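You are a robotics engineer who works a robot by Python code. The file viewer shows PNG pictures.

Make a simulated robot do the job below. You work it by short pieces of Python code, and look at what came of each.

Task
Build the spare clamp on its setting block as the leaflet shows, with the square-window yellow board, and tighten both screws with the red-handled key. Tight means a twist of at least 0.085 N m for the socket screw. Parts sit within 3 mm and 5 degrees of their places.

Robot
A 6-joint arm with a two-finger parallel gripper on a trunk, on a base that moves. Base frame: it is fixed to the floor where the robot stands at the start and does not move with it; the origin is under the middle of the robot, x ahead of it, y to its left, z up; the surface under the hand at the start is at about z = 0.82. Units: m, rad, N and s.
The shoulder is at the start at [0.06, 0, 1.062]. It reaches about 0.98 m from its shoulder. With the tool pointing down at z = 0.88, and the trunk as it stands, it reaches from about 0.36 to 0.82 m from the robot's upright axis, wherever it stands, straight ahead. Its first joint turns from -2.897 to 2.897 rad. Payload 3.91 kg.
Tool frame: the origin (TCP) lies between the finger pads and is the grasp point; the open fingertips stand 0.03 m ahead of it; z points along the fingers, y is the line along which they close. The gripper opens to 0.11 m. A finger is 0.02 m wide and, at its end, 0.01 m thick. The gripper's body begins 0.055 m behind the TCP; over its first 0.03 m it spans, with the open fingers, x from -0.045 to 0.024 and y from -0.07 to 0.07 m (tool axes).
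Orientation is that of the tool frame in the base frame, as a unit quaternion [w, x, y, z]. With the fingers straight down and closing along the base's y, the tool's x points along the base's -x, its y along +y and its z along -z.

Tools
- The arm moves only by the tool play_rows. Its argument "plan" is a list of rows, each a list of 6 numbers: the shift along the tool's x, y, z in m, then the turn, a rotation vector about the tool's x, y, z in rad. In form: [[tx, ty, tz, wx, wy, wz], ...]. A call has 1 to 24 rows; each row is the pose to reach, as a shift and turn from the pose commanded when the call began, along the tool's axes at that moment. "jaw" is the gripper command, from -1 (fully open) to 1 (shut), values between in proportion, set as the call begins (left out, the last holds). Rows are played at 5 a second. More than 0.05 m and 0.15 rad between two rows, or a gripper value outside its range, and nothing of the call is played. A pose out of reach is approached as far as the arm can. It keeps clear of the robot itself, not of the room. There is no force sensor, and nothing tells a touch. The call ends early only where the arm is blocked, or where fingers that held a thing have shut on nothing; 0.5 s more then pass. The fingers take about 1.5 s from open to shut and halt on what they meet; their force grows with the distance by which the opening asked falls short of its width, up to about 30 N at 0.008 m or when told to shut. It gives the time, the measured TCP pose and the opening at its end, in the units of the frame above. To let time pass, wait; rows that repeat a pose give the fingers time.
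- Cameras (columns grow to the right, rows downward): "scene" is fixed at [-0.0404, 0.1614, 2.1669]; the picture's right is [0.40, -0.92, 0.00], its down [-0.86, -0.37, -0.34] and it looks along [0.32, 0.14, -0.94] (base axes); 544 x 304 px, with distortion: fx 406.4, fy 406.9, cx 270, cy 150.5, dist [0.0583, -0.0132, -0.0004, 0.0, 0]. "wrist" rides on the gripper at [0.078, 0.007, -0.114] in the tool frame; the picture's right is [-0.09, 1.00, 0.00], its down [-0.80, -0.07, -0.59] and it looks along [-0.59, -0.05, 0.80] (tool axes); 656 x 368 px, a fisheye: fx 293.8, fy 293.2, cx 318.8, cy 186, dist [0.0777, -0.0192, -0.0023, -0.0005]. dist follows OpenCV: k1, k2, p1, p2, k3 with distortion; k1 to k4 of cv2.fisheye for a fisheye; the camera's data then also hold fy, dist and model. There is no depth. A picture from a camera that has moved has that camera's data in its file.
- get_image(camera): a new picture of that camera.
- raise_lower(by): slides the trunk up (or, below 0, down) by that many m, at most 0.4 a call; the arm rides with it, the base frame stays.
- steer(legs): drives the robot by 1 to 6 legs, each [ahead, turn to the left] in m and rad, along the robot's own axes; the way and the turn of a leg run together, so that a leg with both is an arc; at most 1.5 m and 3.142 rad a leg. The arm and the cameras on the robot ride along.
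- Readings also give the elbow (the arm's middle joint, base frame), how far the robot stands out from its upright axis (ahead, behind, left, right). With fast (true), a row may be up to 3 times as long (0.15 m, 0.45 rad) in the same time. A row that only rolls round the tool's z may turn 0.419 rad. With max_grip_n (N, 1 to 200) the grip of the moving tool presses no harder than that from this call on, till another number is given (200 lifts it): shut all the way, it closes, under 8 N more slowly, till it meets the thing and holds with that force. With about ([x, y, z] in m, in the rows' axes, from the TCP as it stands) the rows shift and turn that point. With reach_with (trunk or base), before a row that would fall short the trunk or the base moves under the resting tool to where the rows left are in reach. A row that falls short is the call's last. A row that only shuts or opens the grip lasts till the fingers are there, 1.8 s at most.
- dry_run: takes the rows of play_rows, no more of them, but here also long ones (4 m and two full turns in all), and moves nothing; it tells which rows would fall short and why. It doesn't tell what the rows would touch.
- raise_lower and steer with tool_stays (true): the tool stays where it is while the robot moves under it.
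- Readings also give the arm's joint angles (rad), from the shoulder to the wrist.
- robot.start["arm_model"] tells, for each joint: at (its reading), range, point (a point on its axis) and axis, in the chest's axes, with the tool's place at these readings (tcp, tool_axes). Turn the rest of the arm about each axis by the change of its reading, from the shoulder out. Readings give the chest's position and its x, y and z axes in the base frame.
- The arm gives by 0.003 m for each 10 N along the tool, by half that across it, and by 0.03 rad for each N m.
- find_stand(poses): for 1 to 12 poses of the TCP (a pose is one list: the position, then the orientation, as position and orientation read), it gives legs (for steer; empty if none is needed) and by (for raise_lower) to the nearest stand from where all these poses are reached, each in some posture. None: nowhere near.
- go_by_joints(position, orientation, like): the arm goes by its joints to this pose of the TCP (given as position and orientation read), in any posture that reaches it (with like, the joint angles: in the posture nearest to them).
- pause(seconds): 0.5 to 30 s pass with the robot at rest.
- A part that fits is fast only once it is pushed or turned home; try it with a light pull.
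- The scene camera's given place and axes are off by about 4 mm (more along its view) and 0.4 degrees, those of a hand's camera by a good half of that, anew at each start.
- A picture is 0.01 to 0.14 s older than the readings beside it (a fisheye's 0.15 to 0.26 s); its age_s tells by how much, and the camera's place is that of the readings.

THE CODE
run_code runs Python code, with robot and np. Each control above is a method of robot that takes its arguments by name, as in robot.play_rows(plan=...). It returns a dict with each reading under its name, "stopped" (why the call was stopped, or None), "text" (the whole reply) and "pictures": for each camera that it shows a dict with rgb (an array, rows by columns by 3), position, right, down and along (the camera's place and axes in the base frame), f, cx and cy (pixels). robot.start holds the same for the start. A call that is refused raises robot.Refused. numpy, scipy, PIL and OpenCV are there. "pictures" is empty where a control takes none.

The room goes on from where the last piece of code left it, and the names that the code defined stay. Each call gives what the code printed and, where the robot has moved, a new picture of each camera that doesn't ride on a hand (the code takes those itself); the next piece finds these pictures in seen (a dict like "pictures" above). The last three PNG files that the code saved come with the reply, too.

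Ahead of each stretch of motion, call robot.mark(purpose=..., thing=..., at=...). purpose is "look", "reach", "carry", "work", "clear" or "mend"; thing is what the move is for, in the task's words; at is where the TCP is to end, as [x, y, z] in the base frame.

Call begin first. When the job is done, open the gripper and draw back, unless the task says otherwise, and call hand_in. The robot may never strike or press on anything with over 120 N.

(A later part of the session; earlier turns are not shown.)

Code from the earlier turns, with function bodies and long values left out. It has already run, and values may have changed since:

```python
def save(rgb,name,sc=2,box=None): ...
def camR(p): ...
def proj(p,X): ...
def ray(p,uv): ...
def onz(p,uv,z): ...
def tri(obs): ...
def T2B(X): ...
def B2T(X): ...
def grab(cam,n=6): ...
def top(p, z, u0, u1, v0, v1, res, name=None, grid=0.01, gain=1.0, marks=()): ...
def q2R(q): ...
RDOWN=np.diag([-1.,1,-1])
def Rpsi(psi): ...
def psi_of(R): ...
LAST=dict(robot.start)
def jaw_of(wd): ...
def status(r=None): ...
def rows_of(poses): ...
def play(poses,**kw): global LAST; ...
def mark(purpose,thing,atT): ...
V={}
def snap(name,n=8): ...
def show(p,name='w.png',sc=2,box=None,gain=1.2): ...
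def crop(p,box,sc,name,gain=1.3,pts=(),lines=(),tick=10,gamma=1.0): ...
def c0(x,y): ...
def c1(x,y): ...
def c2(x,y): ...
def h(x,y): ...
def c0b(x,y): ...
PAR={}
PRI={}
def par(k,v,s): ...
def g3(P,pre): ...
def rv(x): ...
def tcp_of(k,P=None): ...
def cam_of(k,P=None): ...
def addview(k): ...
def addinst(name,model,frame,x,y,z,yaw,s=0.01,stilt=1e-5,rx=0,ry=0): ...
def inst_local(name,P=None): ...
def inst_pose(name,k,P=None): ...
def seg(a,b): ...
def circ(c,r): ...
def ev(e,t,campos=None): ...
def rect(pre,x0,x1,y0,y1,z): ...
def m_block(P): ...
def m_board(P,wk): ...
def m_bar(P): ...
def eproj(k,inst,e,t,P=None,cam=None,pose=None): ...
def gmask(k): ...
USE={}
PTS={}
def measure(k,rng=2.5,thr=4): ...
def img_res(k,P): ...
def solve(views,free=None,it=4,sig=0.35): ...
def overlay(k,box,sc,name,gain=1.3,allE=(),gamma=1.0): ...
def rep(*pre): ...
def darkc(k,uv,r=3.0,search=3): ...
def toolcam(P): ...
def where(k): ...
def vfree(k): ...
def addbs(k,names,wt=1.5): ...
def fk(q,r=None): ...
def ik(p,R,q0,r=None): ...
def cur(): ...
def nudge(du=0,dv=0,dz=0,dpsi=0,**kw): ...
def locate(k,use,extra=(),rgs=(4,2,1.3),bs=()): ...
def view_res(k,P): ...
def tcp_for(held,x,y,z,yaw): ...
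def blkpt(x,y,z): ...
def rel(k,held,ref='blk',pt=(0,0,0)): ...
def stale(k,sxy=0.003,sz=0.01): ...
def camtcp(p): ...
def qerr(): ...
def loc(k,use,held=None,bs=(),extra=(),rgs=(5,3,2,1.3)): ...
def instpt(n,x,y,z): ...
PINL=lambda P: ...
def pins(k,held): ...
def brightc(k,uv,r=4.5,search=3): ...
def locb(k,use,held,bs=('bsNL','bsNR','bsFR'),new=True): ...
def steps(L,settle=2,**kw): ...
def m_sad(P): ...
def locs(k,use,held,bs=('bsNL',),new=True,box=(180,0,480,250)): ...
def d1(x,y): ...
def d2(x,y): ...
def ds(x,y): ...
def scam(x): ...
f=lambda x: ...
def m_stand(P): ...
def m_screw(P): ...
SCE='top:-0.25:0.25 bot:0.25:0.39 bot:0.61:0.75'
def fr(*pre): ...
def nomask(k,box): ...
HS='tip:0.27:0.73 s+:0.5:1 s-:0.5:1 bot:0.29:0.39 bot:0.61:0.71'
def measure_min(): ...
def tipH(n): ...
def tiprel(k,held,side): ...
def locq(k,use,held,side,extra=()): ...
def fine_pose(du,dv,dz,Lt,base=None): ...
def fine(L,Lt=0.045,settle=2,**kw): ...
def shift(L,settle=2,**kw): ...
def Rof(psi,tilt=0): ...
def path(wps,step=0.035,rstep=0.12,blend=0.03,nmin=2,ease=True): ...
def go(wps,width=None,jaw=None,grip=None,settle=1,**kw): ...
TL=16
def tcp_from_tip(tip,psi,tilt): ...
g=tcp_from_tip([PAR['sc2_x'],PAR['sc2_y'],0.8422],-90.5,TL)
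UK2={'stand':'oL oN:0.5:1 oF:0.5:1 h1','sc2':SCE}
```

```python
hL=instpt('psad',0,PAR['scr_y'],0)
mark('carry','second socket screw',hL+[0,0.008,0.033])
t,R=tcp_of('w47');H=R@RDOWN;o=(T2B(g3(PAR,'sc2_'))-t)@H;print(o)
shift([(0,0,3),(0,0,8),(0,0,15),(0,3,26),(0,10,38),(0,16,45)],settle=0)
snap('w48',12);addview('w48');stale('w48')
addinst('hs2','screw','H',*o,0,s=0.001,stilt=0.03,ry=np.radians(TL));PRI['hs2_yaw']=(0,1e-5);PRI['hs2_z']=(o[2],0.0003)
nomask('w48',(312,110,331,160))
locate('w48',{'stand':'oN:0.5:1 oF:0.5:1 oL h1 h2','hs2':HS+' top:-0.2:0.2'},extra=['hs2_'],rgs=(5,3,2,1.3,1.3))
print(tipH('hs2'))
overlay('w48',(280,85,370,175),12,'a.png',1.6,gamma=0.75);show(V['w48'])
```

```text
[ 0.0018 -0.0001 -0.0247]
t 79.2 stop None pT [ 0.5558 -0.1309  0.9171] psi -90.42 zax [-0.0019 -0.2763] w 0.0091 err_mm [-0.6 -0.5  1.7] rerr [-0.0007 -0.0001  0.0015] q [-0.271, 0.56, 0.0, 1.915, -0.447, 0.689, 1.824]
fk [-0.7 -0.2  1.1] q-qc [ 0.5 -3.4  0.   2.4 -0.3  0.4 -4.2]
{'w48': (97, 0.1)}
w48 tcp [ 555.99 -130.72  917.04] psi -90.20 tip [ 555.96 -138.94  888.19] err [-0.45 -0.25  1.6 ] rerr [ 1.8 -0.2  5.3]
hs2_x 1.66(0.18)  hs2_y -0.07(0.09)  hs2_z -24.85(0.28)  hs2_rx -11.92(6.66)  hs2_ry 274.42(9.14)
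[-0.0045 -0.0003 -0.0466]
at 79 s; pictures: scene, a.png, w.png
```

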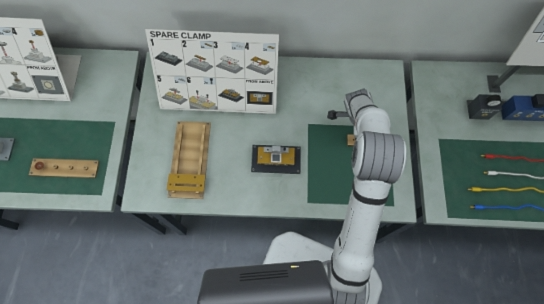

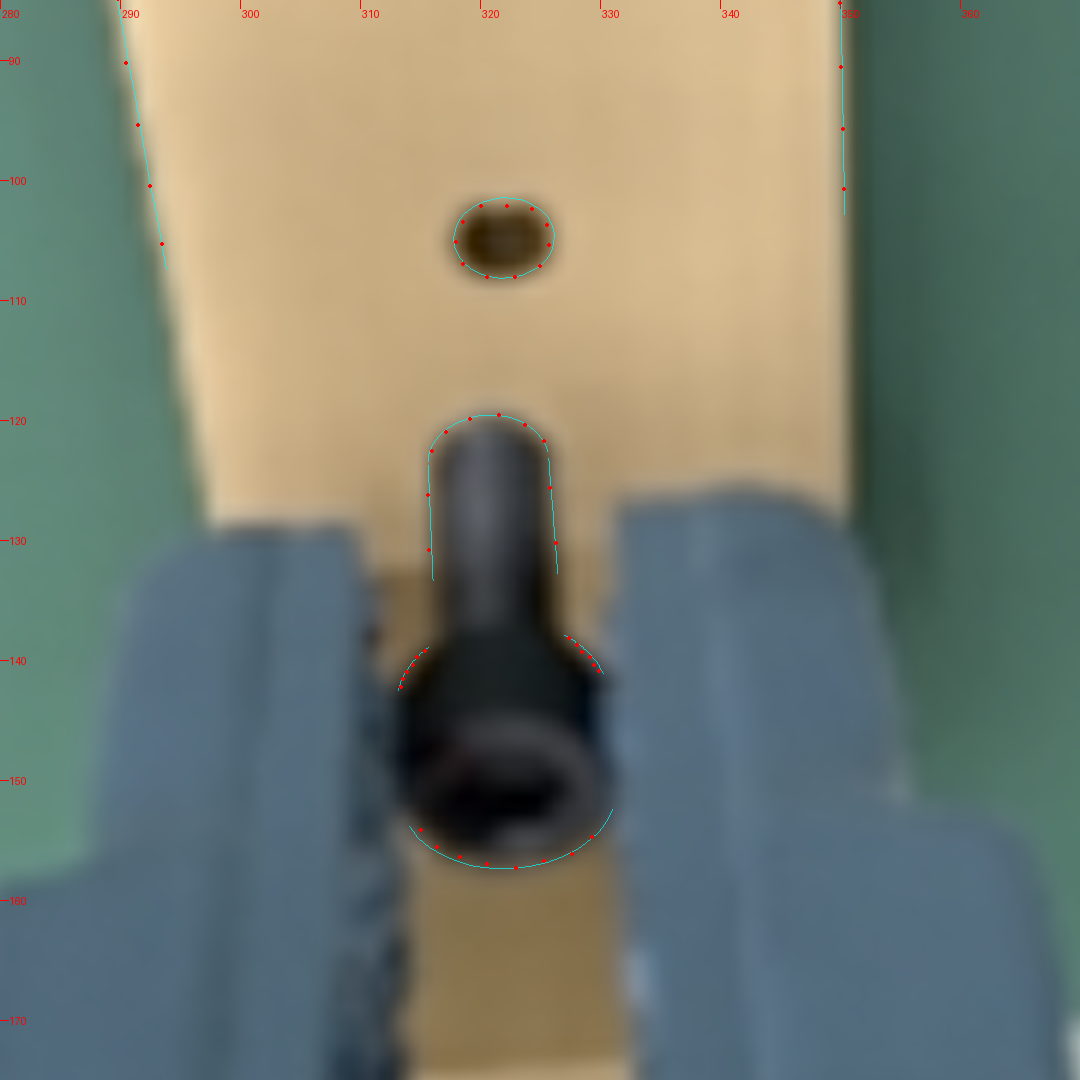

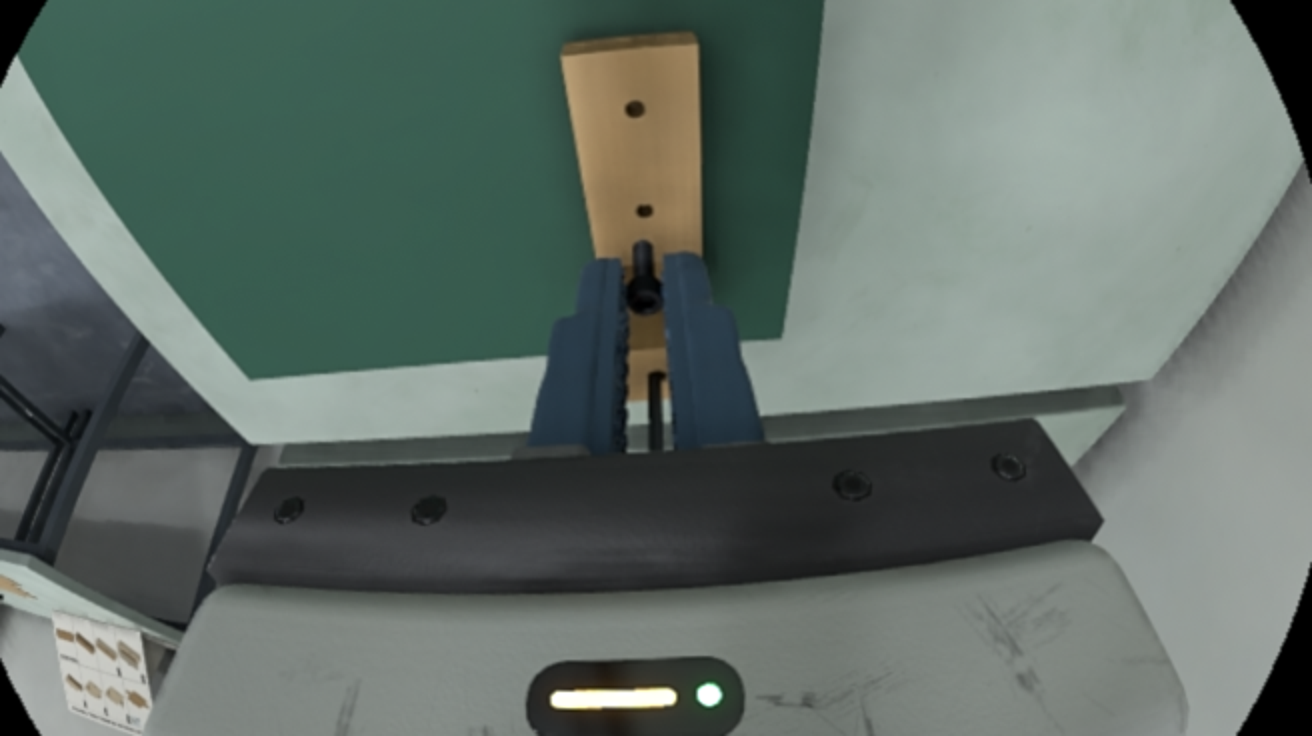

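```python
tg=np.r_[hL+[0.0001,-0.0002,0.004]-B2T(Rof(-90.5,TL)@RDOWN@tipH('hs2')),-90.5,TL];print(tg)
c=np.r_[cur(),TL]
go([c+[0,0.03,0.035,0,0],tg+[0,0.001,0.04,0,0],tg+[0,0.001,0,0,0]],step=0.035,settle=3,blend=0.025);qerr()
snap('w49');addview('w49');stale('w49',0.002,0.003)
U6={'blk':'PN PF QL','qyb':'oN','psad':'eL nL:0.5:1 fL:0.5:1'}
locate('w49',U6,rgs=(5,3,2,1.3),bs=['bsNL','bsFL'])
overlay('w49',(190,10,400,210),6,'a.png',1.2,allE=['hs2','psad'])
crop(V['w49'],(280,85,370,175),12,'c.png',1.3,gamma=0.75);tiprel('w49','hs2',1)
```

```text
[  0.4984   0.1933   0.9176 -90.5     16.    ]
t 82.5 stop None pT [0.5019 0.1944 0.9176] psi -90.42 zax [-0.0019 -0.2763] w 0.0091 err_mm [ 3.5  0.1 -0. ] rerr [-0.0007 -0.0001  0.0015] q [-0.922, 0.59, 0.0, 1.848, -0.311, 0.876, 2.346]
fk [ 2.7 -0.9  1.2] q-qc [ 3.7  0.4  0.  -5.4 -1.8  2.3 -6.2]
bsNL [0.2 0.1]
bsFL [-0.3 -0.1]
{'w49': (57, 0.19)}
w49 tcp [500.92 193.29 918.71] psi -90.33 tip [500.91 184.89 889.91] err [ 2.49 -0.97  1.1 ] rerr [-4.7 -1.   3.3]
tip-hole [ 2.67 -0.39  5.14] tip-nut [ 2.12  0.4  17.8 ] axis [10.8  9.4]
at 83 s; pictures: scene, a.png, c.png
```

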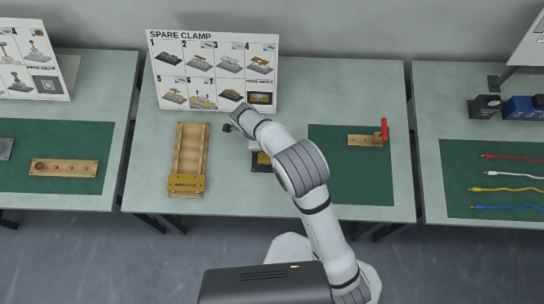

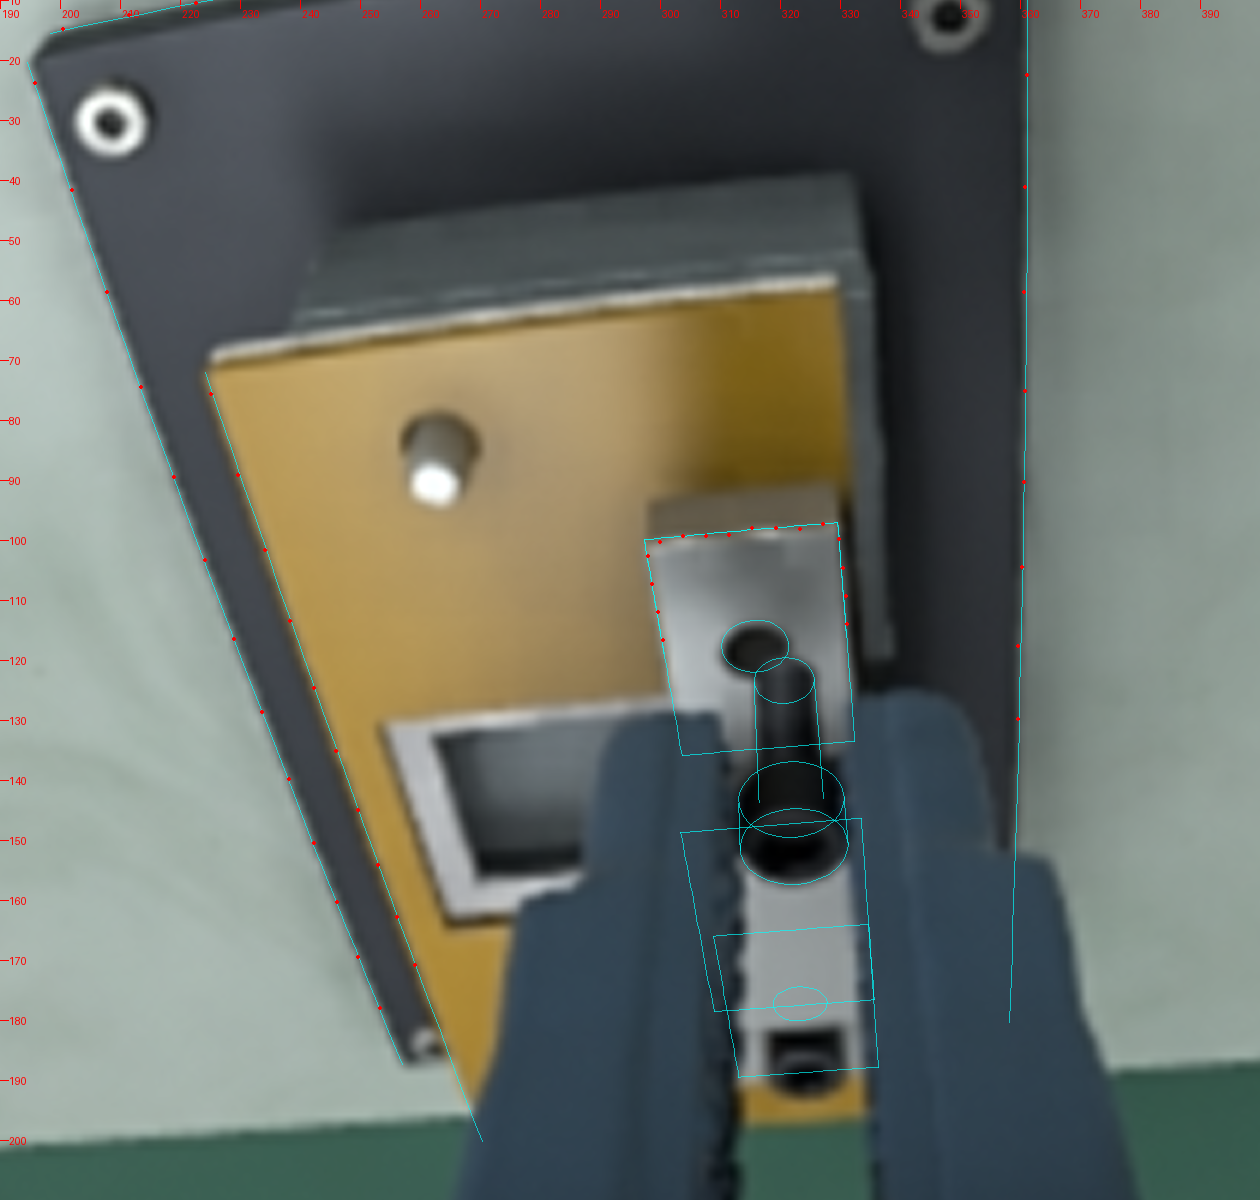

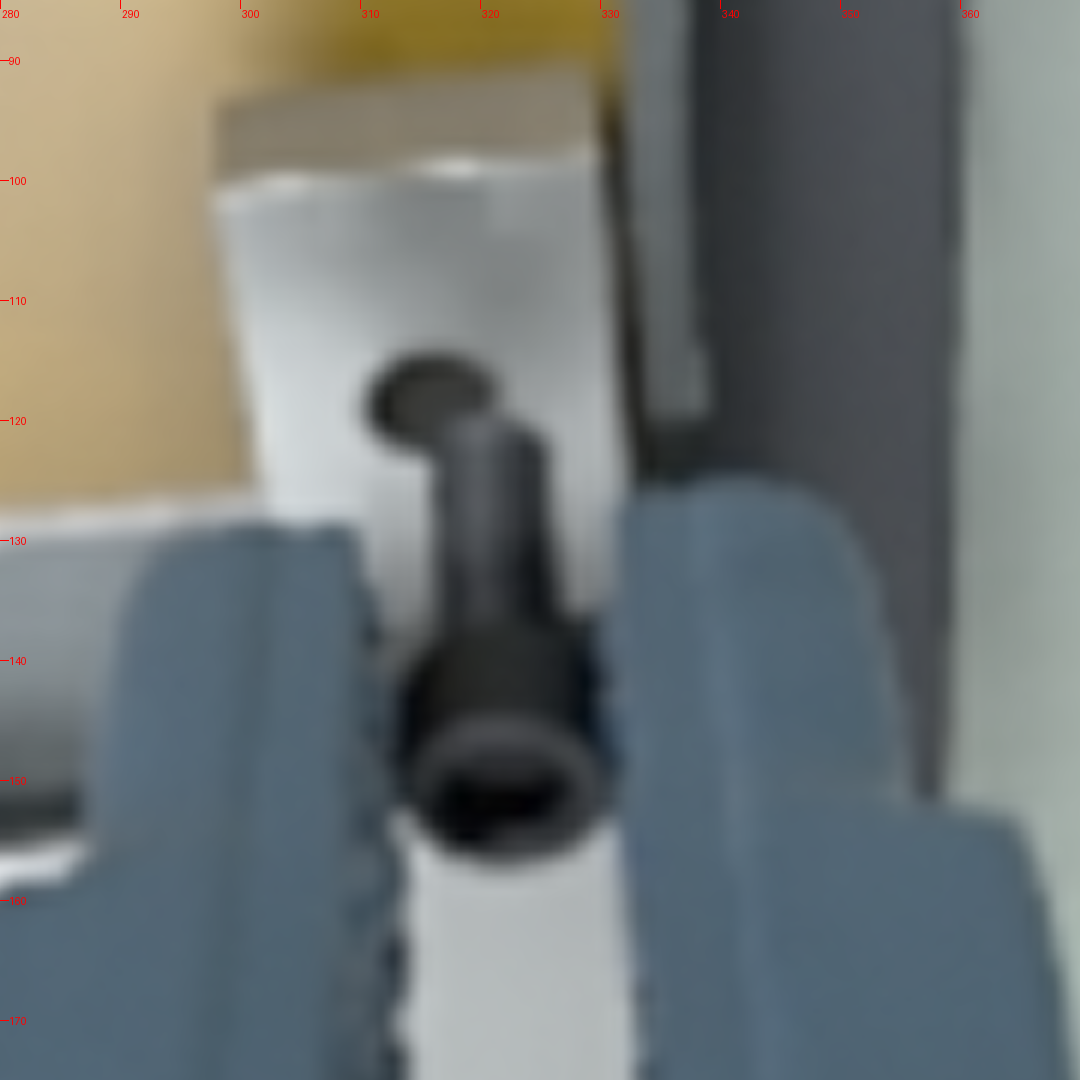

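```python
def addpin(k,wt=1.5):
    o,R=inst_pose('blk',k);X=o+R@np.array(PINL(PAR));uv=proj(cam_of(k),X);m=brightc(k,uv,0.0021*300/np.linalg.norm(X-cam_of(k)['position']),2);print('pin',np.round(m-uv,2));PTS.setdefault(k,[]).append(('blk',PINL,m,wt))
addpin('w49',0.7)
for n in('psad_x','psad_y','psad_yaw'):PRI[n]=(PAR[n],0.002 if n!='psad_yaw' else 0.002)
locate('w49',dict(U6,psad='nL:0.5:1 fL:0.5:1 hL:0:0.65'),extra=['psad_x','psad_y'],rgs=(2,1.3));rel('w49','psad');tiprel('w49','hs2',1)
shift([(-1.2,0,-3.2)],settle=3)
U6={'blk':'PN PF QL','qyb':'oN','qwb':'wL:0:0.6','psad':'nL:0.5:1 fL:0.5:1 hL:0.05:0.45'}
def locq(k,use,held,side,extra=(),bs=()):
    snap(k);addview(k);stale(k,0.002,0.003);locate(k,use,rgs=(5,3,2,1.3),bs=bs)
    if extra: locate(k,use,extra=extra,rgs=(2,1.3))
    overlay(k,(280,85,370,175),10,'a.png',1.3,gamma=0.75,allE=[held])
    return tiprel(k,held,side)
d=locq('w50',U6,'hs2',1,bs=['bsNL','bsFL'])
```

```text
pin [-0.1 -0.2]
{'w49': (61, 0.18)}
w49 tcp [501.2  193.11 918.94] psi -90.32 tip [501.13 184.78 890.12] err [ 2.77 -1.15  1.33] rerr [-2.3  0.9  2.9]
psad_x 498.07(0.13)  psad_y 155.81(0.18)  psad_yaw -0.15(0.11)
psad in blk [-0.2   0.17 12.36] yaw 0.41 zaxis [0. 0.]
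tip-hole [2.62 0.46 5.35] tip-nut [ 2.31  0.33 18.01] axis [12.7  7.1]
t 83.4 stop None pT [0.499  0.1929 0.9153] psi -90.42 zax [-0.0019 -0.2763] w 0.0091 err_mm [ 1.8 -1.3  0.9] rerr [-0.0007 -0.0001  0.0015] q [-0.922, 0.593, 0.0, 1.857, -0.312, 0.866, 2.351]
fk [ 1.6 -2.1  0.5] q-qc [ 5.1 -0.6  0.  -0.8 -0.9 -0.1 -5.6]
bsNL [0.4 0.3]
bsFL [-0.1  0.2]
{'w50': (59, 0.19)}
w50 tcp [499.49 192.39 915.16] psi -90.38 tip [499.43 184.1  886.32] err [ 2.26 -1.88  0.75] rerr [-0.7  0.4  2. ]
tip-hole [ 0.93 -0.19  1.55] tip-nut [ 0.62 -0.32 14.21] axis [12.2  5.4]
at 83 s; pictures: scene, a.png
```

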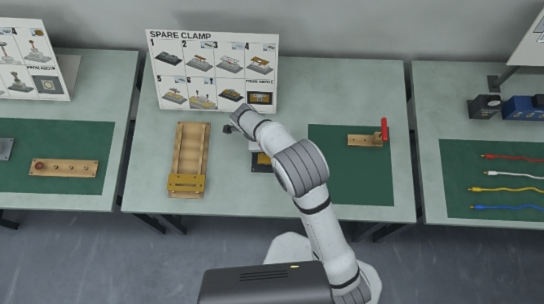

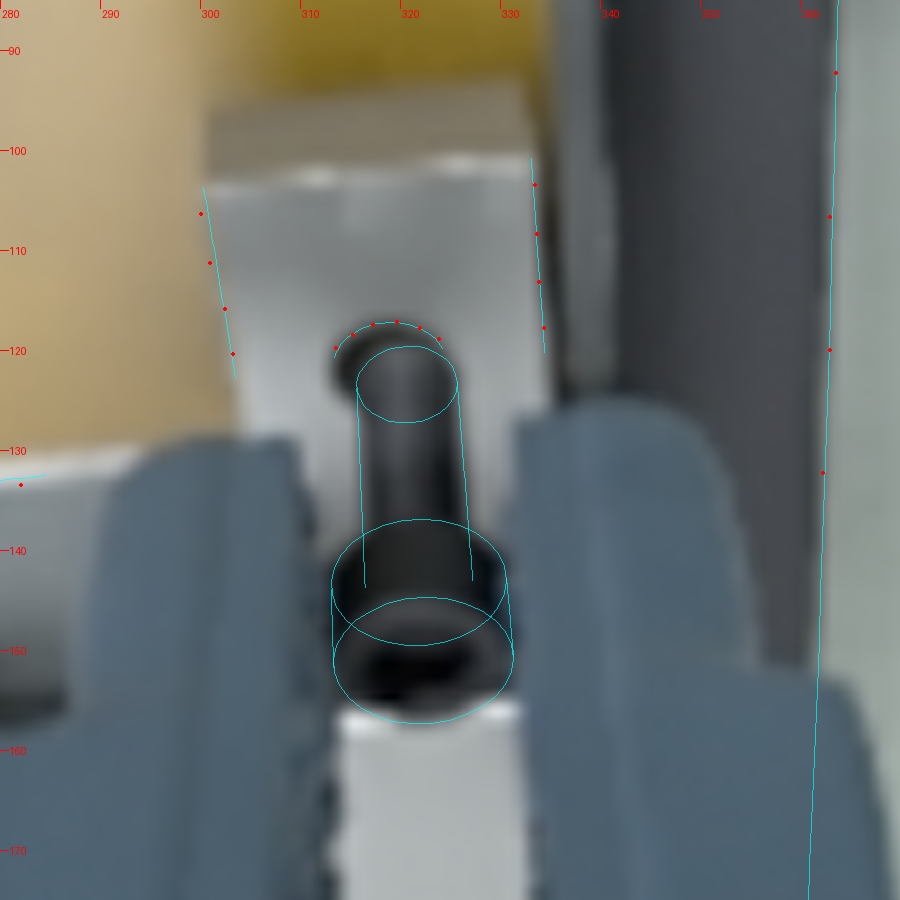

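```python
shift([(-0.45,0,-0.7)],settle=3)
d=locq('w51',U6,'hs2',1,bs=['bsNL','bsFL'])
```

```text
t 84.3 stop None pT [0.4989 0.1933 0.912 ] psi -90.42 zax [-0.0019 -0.2763] w 0.0091 err_mm [ 2.1 -1.  -1.7] rerr [-0.0007 -0.0001  0.0015] q [-0.923, 0.595, 0.0, 1.859, -0.312, 0.864, 2.354]
fk [ 1.1 -2.  -0.3] q-qc [ 4.5  0.9  0.  -0.4 -0.5 -0.1 -3.8]
bsNL [0.4 0.3]
bsFL [-0.1  0.4]
{'w51': (60, 0.23)}
w51 tcp [498.51 193.48 913.63] psi -90.42 tip [498.46 185.19 884.8 ] err [ 1.73 -0.78 -0.08] rerr [-1.  -0.3  1.5]
tip-hole [-0.03  0.89  0.02] tip-nut [-0.34  0.76 12.68] axis [11.5  5.7]
at 84 s; pictures: scene, a.png
```

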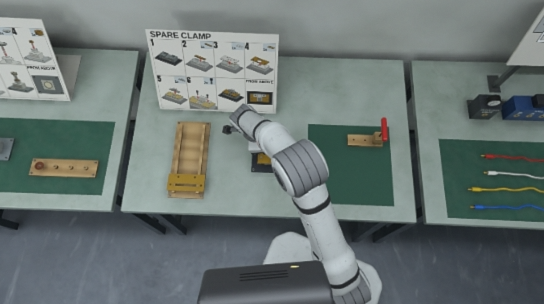

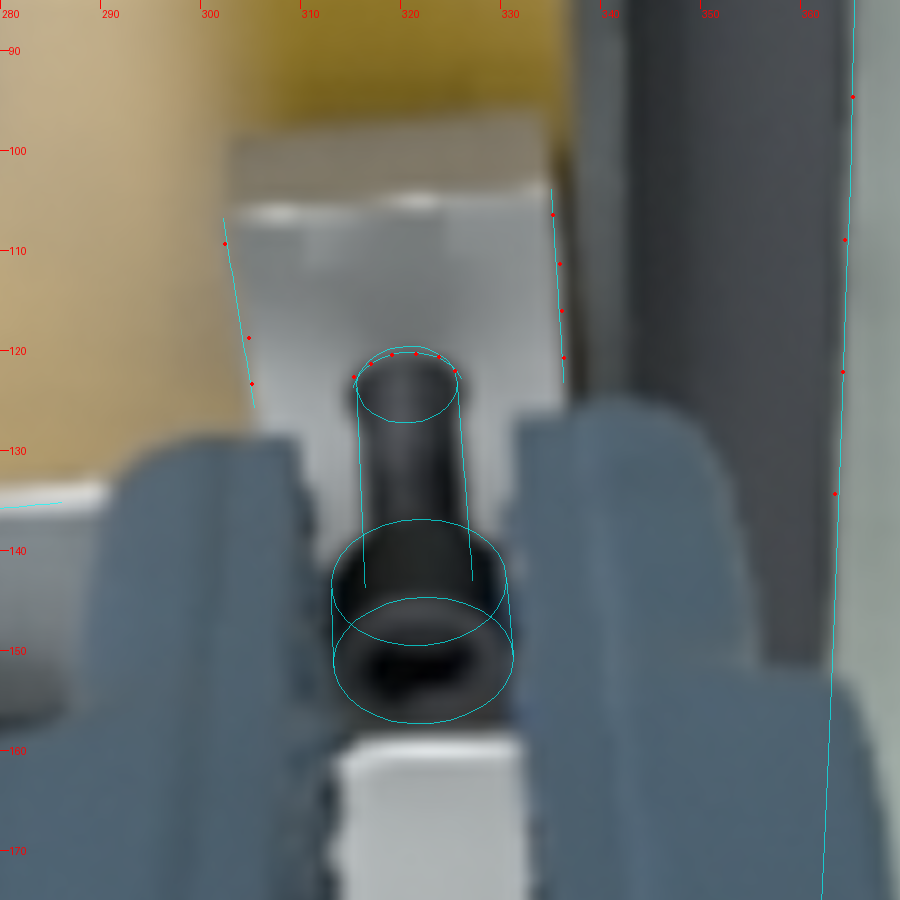

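```python
shift([(0.1,-0.55,0),(0.1,-0.55,-0.5),(0.1,-0.55,-2.0),(0.1,-0.55,-4.0)],settle=2)
d=locq('w52',U6,'hs2',1,bs=['bsNL','bsFL']);crop(V['w52'],(280,85,370,175),10,'c.png',1.3,gamma=0.75)
```

```text
t 85.6 stop None pT [0.4986 0.1929 0.912 ] psi -90.42 zax [-0.0019 -0.2763] w 0.0091 err_mm [ 1.7 -0.8  2.3] rerr [-0.0007 -0.0001  0.0015] q [-0.923, 0.599, 0.0, 1.861, -0.316, 0.857, 2.356]
fk [ 1.1 -1.7  1.1] q-qc [ 3.5 -1.9  0.  -0.3 -1.9  1.3 -4.5]
bsNL [0.4 0.4]
bsFL [-0.2  0. ]
{'w52': (60, 0.15)}
w52 tcp [498.72 192.48 910.51] psi -90.37 tip [498.63 184.2  881.67] err [ 1.84 -1.24  0.8 ] rerr [-0.3  1.2  2. ]
tip-hole [ 0.12 -0.08 -3.1 ] tip-nut [-0.2  -0.21  9.56] axis [13.   5.1]
at 86 s; pictures: scene, a.png, c.png
```

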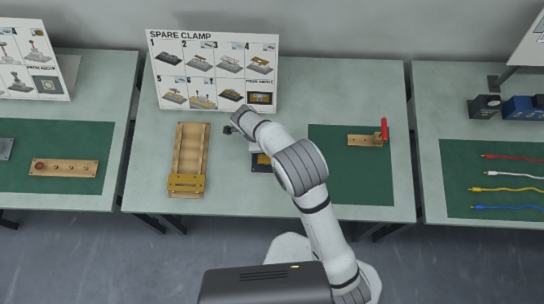

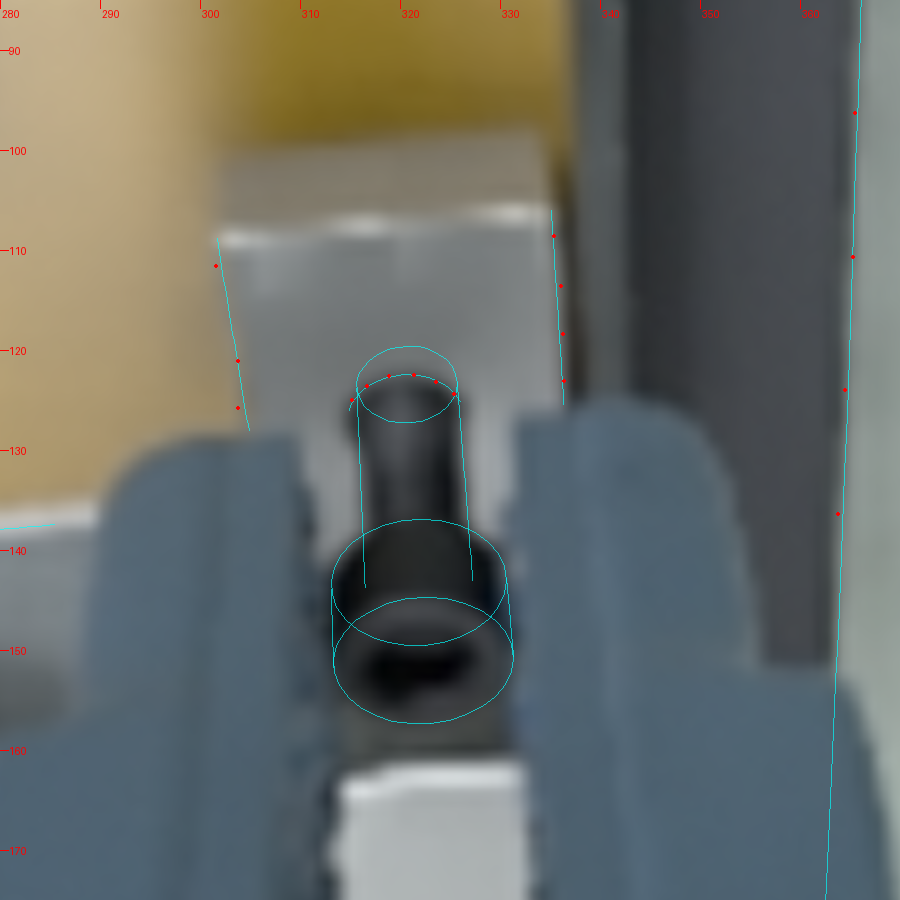

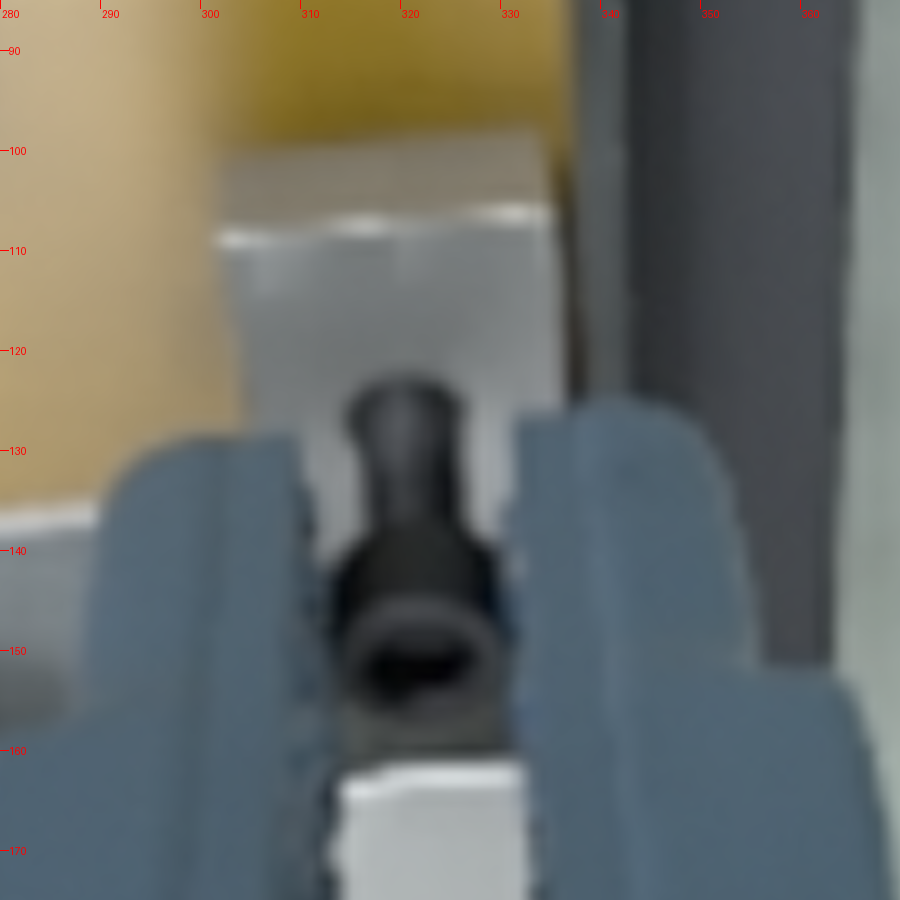

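```python
shift([(0.2,0.3,-2),(0.2,0.3,-4),(0.2,0.3,-6),(0.2,0.2,-8),(0.2,0.2,-9.8)],settle=2)
d=locq('w53',U6,'hs2',1,bs=['bsNL','bsFL']);crop(V['w53'],(280,85,370,175),10,'c.png',1.3,gamma=0.75)
```

```text
t 87.1 stop None pT [0.4966 0.1932 0.9017] psi -90.45 zax [ 0.002  -0.2784] w 0.0091 err_mm [-0.4 -0.7  1.8] rerr [-0.0029 -0.004   0.002 ] q [-0.925, 0.616, 0.0, 1.864, -0.326, 0.838, 2.37]
fk [ 1.  -1.8  1.5] q-qc [ 2.3 -3.3  0.   1.5 -6.3  0.5  0.3]
bsNL [0.6 0.5]
bsFL [0.2 0. ]
{'w53': (52, 0.19)}
w53 tcp [498.4  192.37 901.13] psi -90.38 tip [498.32 184.02 872.32] err [ 1.32 -1.55  1.22] rerr [-2.7  0.8  1.9]
tip-hole [ -0.18  -0.3  -12.46] tip-nut [-0.5  -0.43  0.2 ] axis [12.6  7.4]
at 87 s; pictures: scene, a.png, c.png
```

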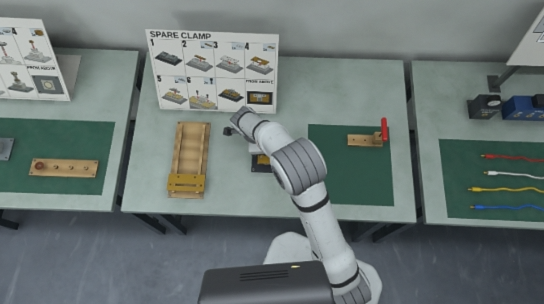

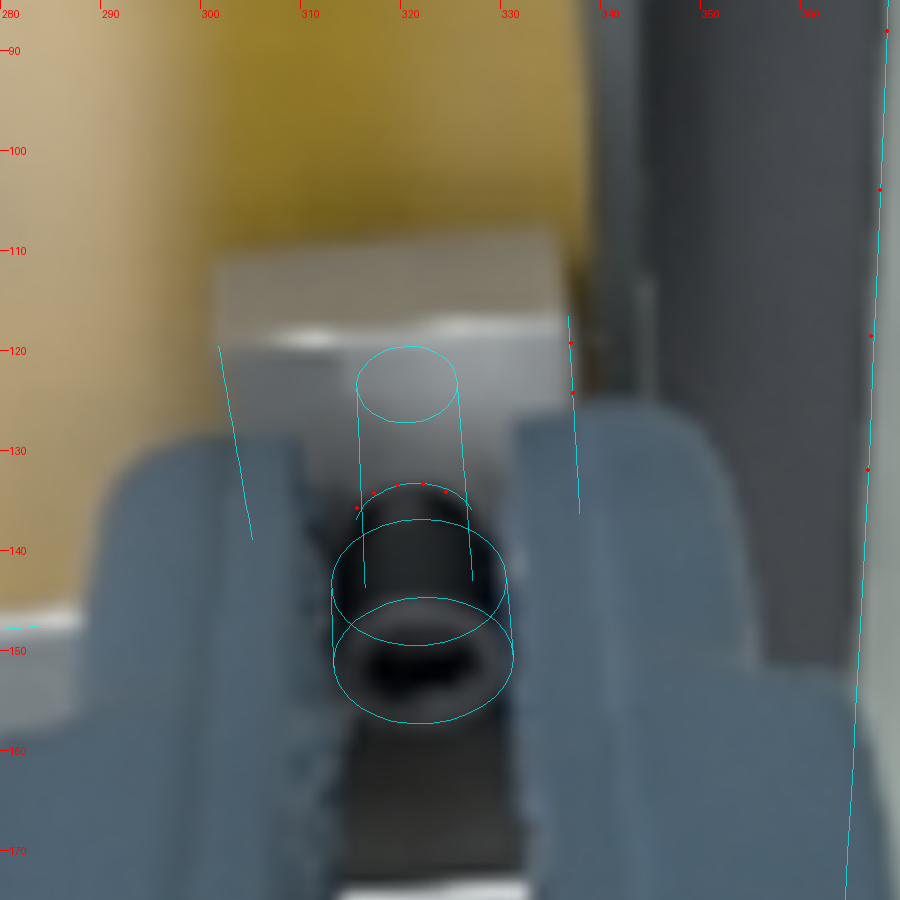

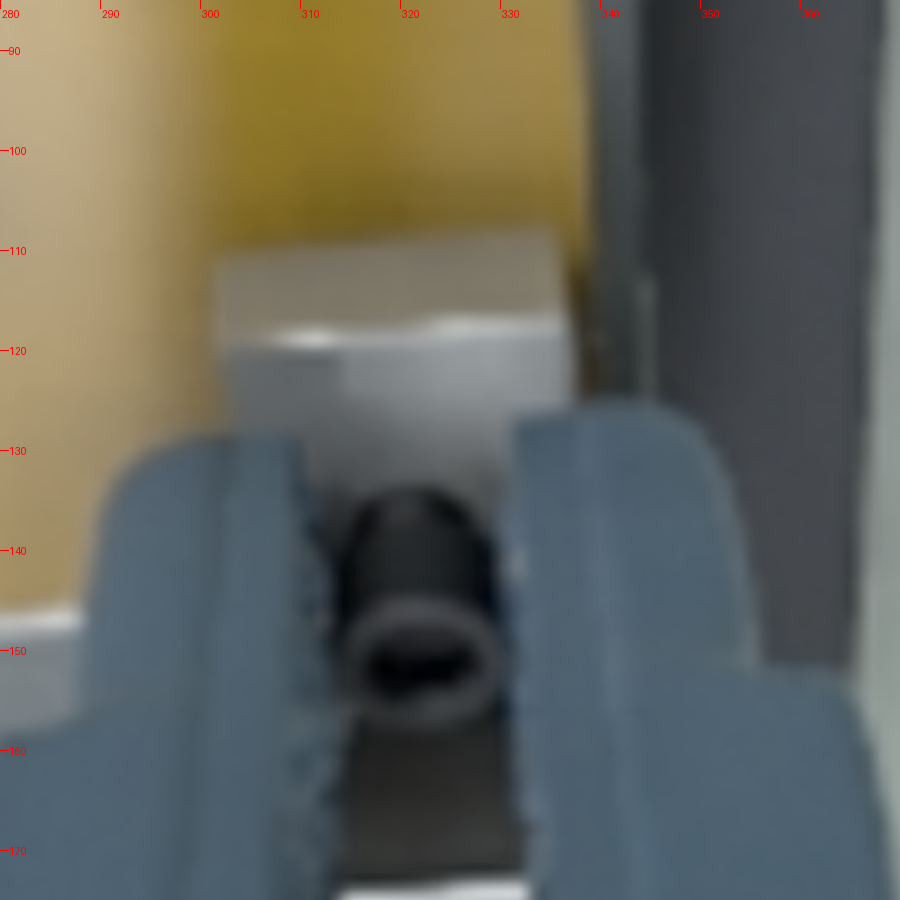

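```python
c=np.r_[cur(),TL]
mark('clear','second socket screw',c+[0,-0.03,0.05,0,0])
shift([(0,0,0.6)],settle=0,jaw=jaw_of(0.026))
go([c+[0,0.003,0.035,0,0],c+[0.002,-0.035,0.052,0,-TL]],settle=1,step=0.025,blend=0.012,width=0.045)
addinst('ps2','screw','T',0.4982,0.184,0.8776,-90,s=0.001);PRI['ps2_yaw']=(PAR['ps2_yaw'],1e-5)
snap('w54',12);addview('w54');stale('w54')
U7={'blk':'PN PF fL:0:1','qyb':'oN wL oR','qwb':'wL wN','psad':'eL eR nL fL nR:0.4:1 fR:0.4:1','ps1':SCE,'ps2':SCE}
locate('w54',U7,rgs=(10,8,6,4,3,2));addbs('w54',['bsNL','bsFR']);addpin('w54')
locate('w54',U7,extra=['psad_x','psad_y','ps1_','ps2_','qyb_','qwb_x','qwb_y'],rgs=(2,1.3))
for n in('psad','ps1','ps2','qyb','qwb'):rel('w54',n)
overlay('w54',(200,0,400,190),6,'a.png',1.1);crop(V['w54'],(290,60,350,170),11,'c.png',2.0,gamma=0.7)
```

```text
t 87.9 stop None pT [0.4981 0.1945 0.8998] psi -90.46 zax [ 0.0031 -0.28  ] w 0.0265 err_mm [ 1.   0.6 -0.7] rerr [-0.0045 -0.0051  0.0022] q [-0.927, 0.614, 0.0, 1.866, -0.325, 0.838, 2.372]
fk [-0.1 -0.8  1.3] q-qc [-0.5 -3.7  0.   2.9 -5.8 -0.   3.7]
t 89.5 stop None pT [0.5014 0.158  0.9529] psi -90.46 zax [0.0033 0.0022] w 0.0454 err_mm [ 2.4 -0.9  1. ] rerr [ 0.0022 -0.0033  0.0006] q [-0.757, 0.438, 0.0, 1.972, 0.0, 0.728, 1.963]
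{'w54': (164, 0.39)}
w54 tcp [500.57 158.24 952.12] psi -90.42 tip [500.53 158.09 922.12] err [ 1.49 -0.67  0.21] rerr [-4.9  1.3  1.3]
bsNL [-0.1 -0.2]
bsFR [-0.1 -0.9]
pin [0.4 0.1]
{'w54': (170, 0.21)}
w54 tcp [499.6  158.06 952.57] psi -90.56 tip [499.77 157.9  922.58] err [ 0.52 -0.85  0.66] rerr [-5.5 -5.7 -1. ]
qyb_x 498.26(0.15)  qyb_y 155.88(0.20)  qyb_z 860.38(0.10)  qyb_yaw -0.18(0.19)  qwb_x 498.07(0.13)  qwb_y 156.66(0.32)  qwb_yaw 0.28(0.58)  psad_x 497.07(0.09)  psad_y 156.32(0.18)  psad_yaw -0.01(0.08)  ps1_x 497.32(0.13)  ps1_y 127.36(0.49)  ps1_z 877.40(0.81)  ps2_x 497.94(0.11)  ps2_y 183.93(0.30)  ps2_z 878.61(0.87)
psad in blk [-1.21  0.67 12.36] yaw 0.54 zaxis [0. 0.]
ps1 in blk [ -0.68 -28.29  22.18] yaw -89.45 zaxis [0. 0.]
ps2 in blk [-0.61 28.28 23.4 ] yaw -89.45 zaxis [0. 0.]
qyb in blk [-0.02  0.24  5.16] yaw 0.37 zaxis [0. 0.]
qwb in blk [-0.21  1.01  2.33] yaw 0.83 zaxis [0. 0.]
at 90 s; pictures: scene, a.png, c.png
```

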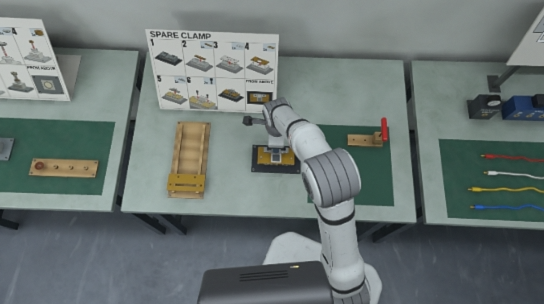

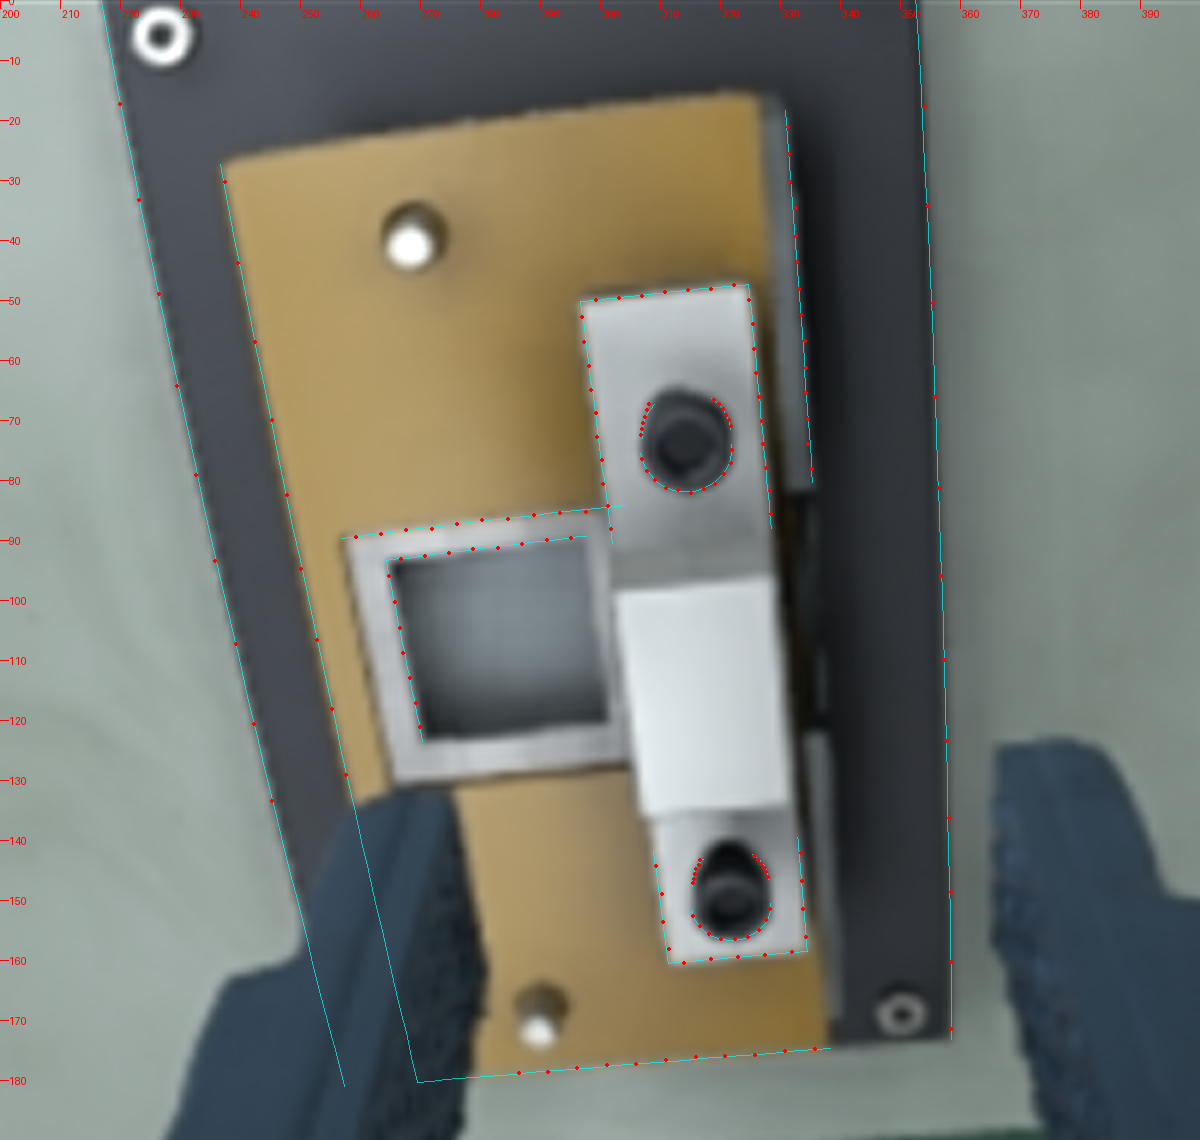

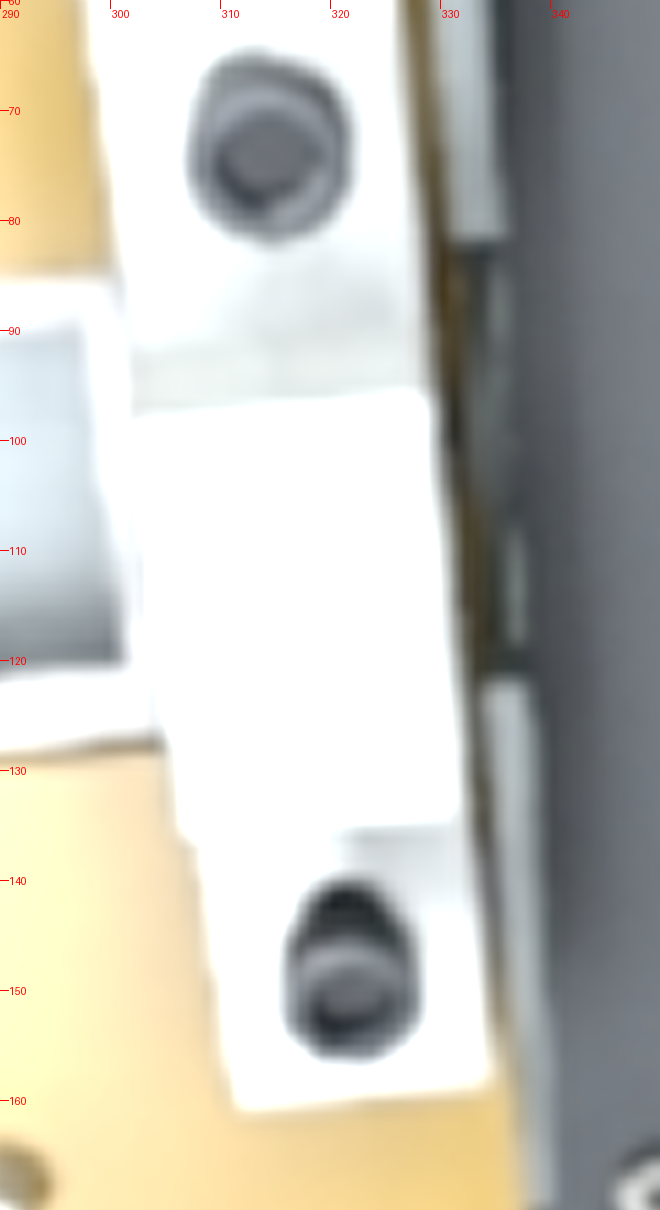

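```python
kh=instpt('stand',0,-0.080,0);print(kh)
mark('reach','red-handled key',[kh[0]-0.008,kh[1],0.915])
c=cur()
go([c+[0.01,-0.06,0.045,15],[kh[0]-0.008,kh[1],1.012,-0.5]],settle=2,step=0.04,rstep=0.14,blend=0.05);qerr()
snap('w55');addview('w55');USE['w55']={}
show(V['w55']);overlay('w55',(250,20,450,200),6,'a.png',1.2,allE=['stand'])
```

```text
[ 0.5561 -0.1951  0.8319]
t 92.9 stop None pT [ 0.5467 -0.1954  1.0097] psi -0.31 zax [-0.0027 -0.0036] w 0.0454 err_mm [-1.4 -0.3 -2.3] rerr [-0.0035  0.0027  0.0033] q [-0.035, 0.436, 0.0, 1.784, -0.005, 0.922, -0.328]
fk [-1.8 -1.1 -1.6] q-qc [ 1.6 -0.4  0.   5.8 -5.  -4.8 -0. ]
at 93 s; pictures: scene, w.png, a.png
```

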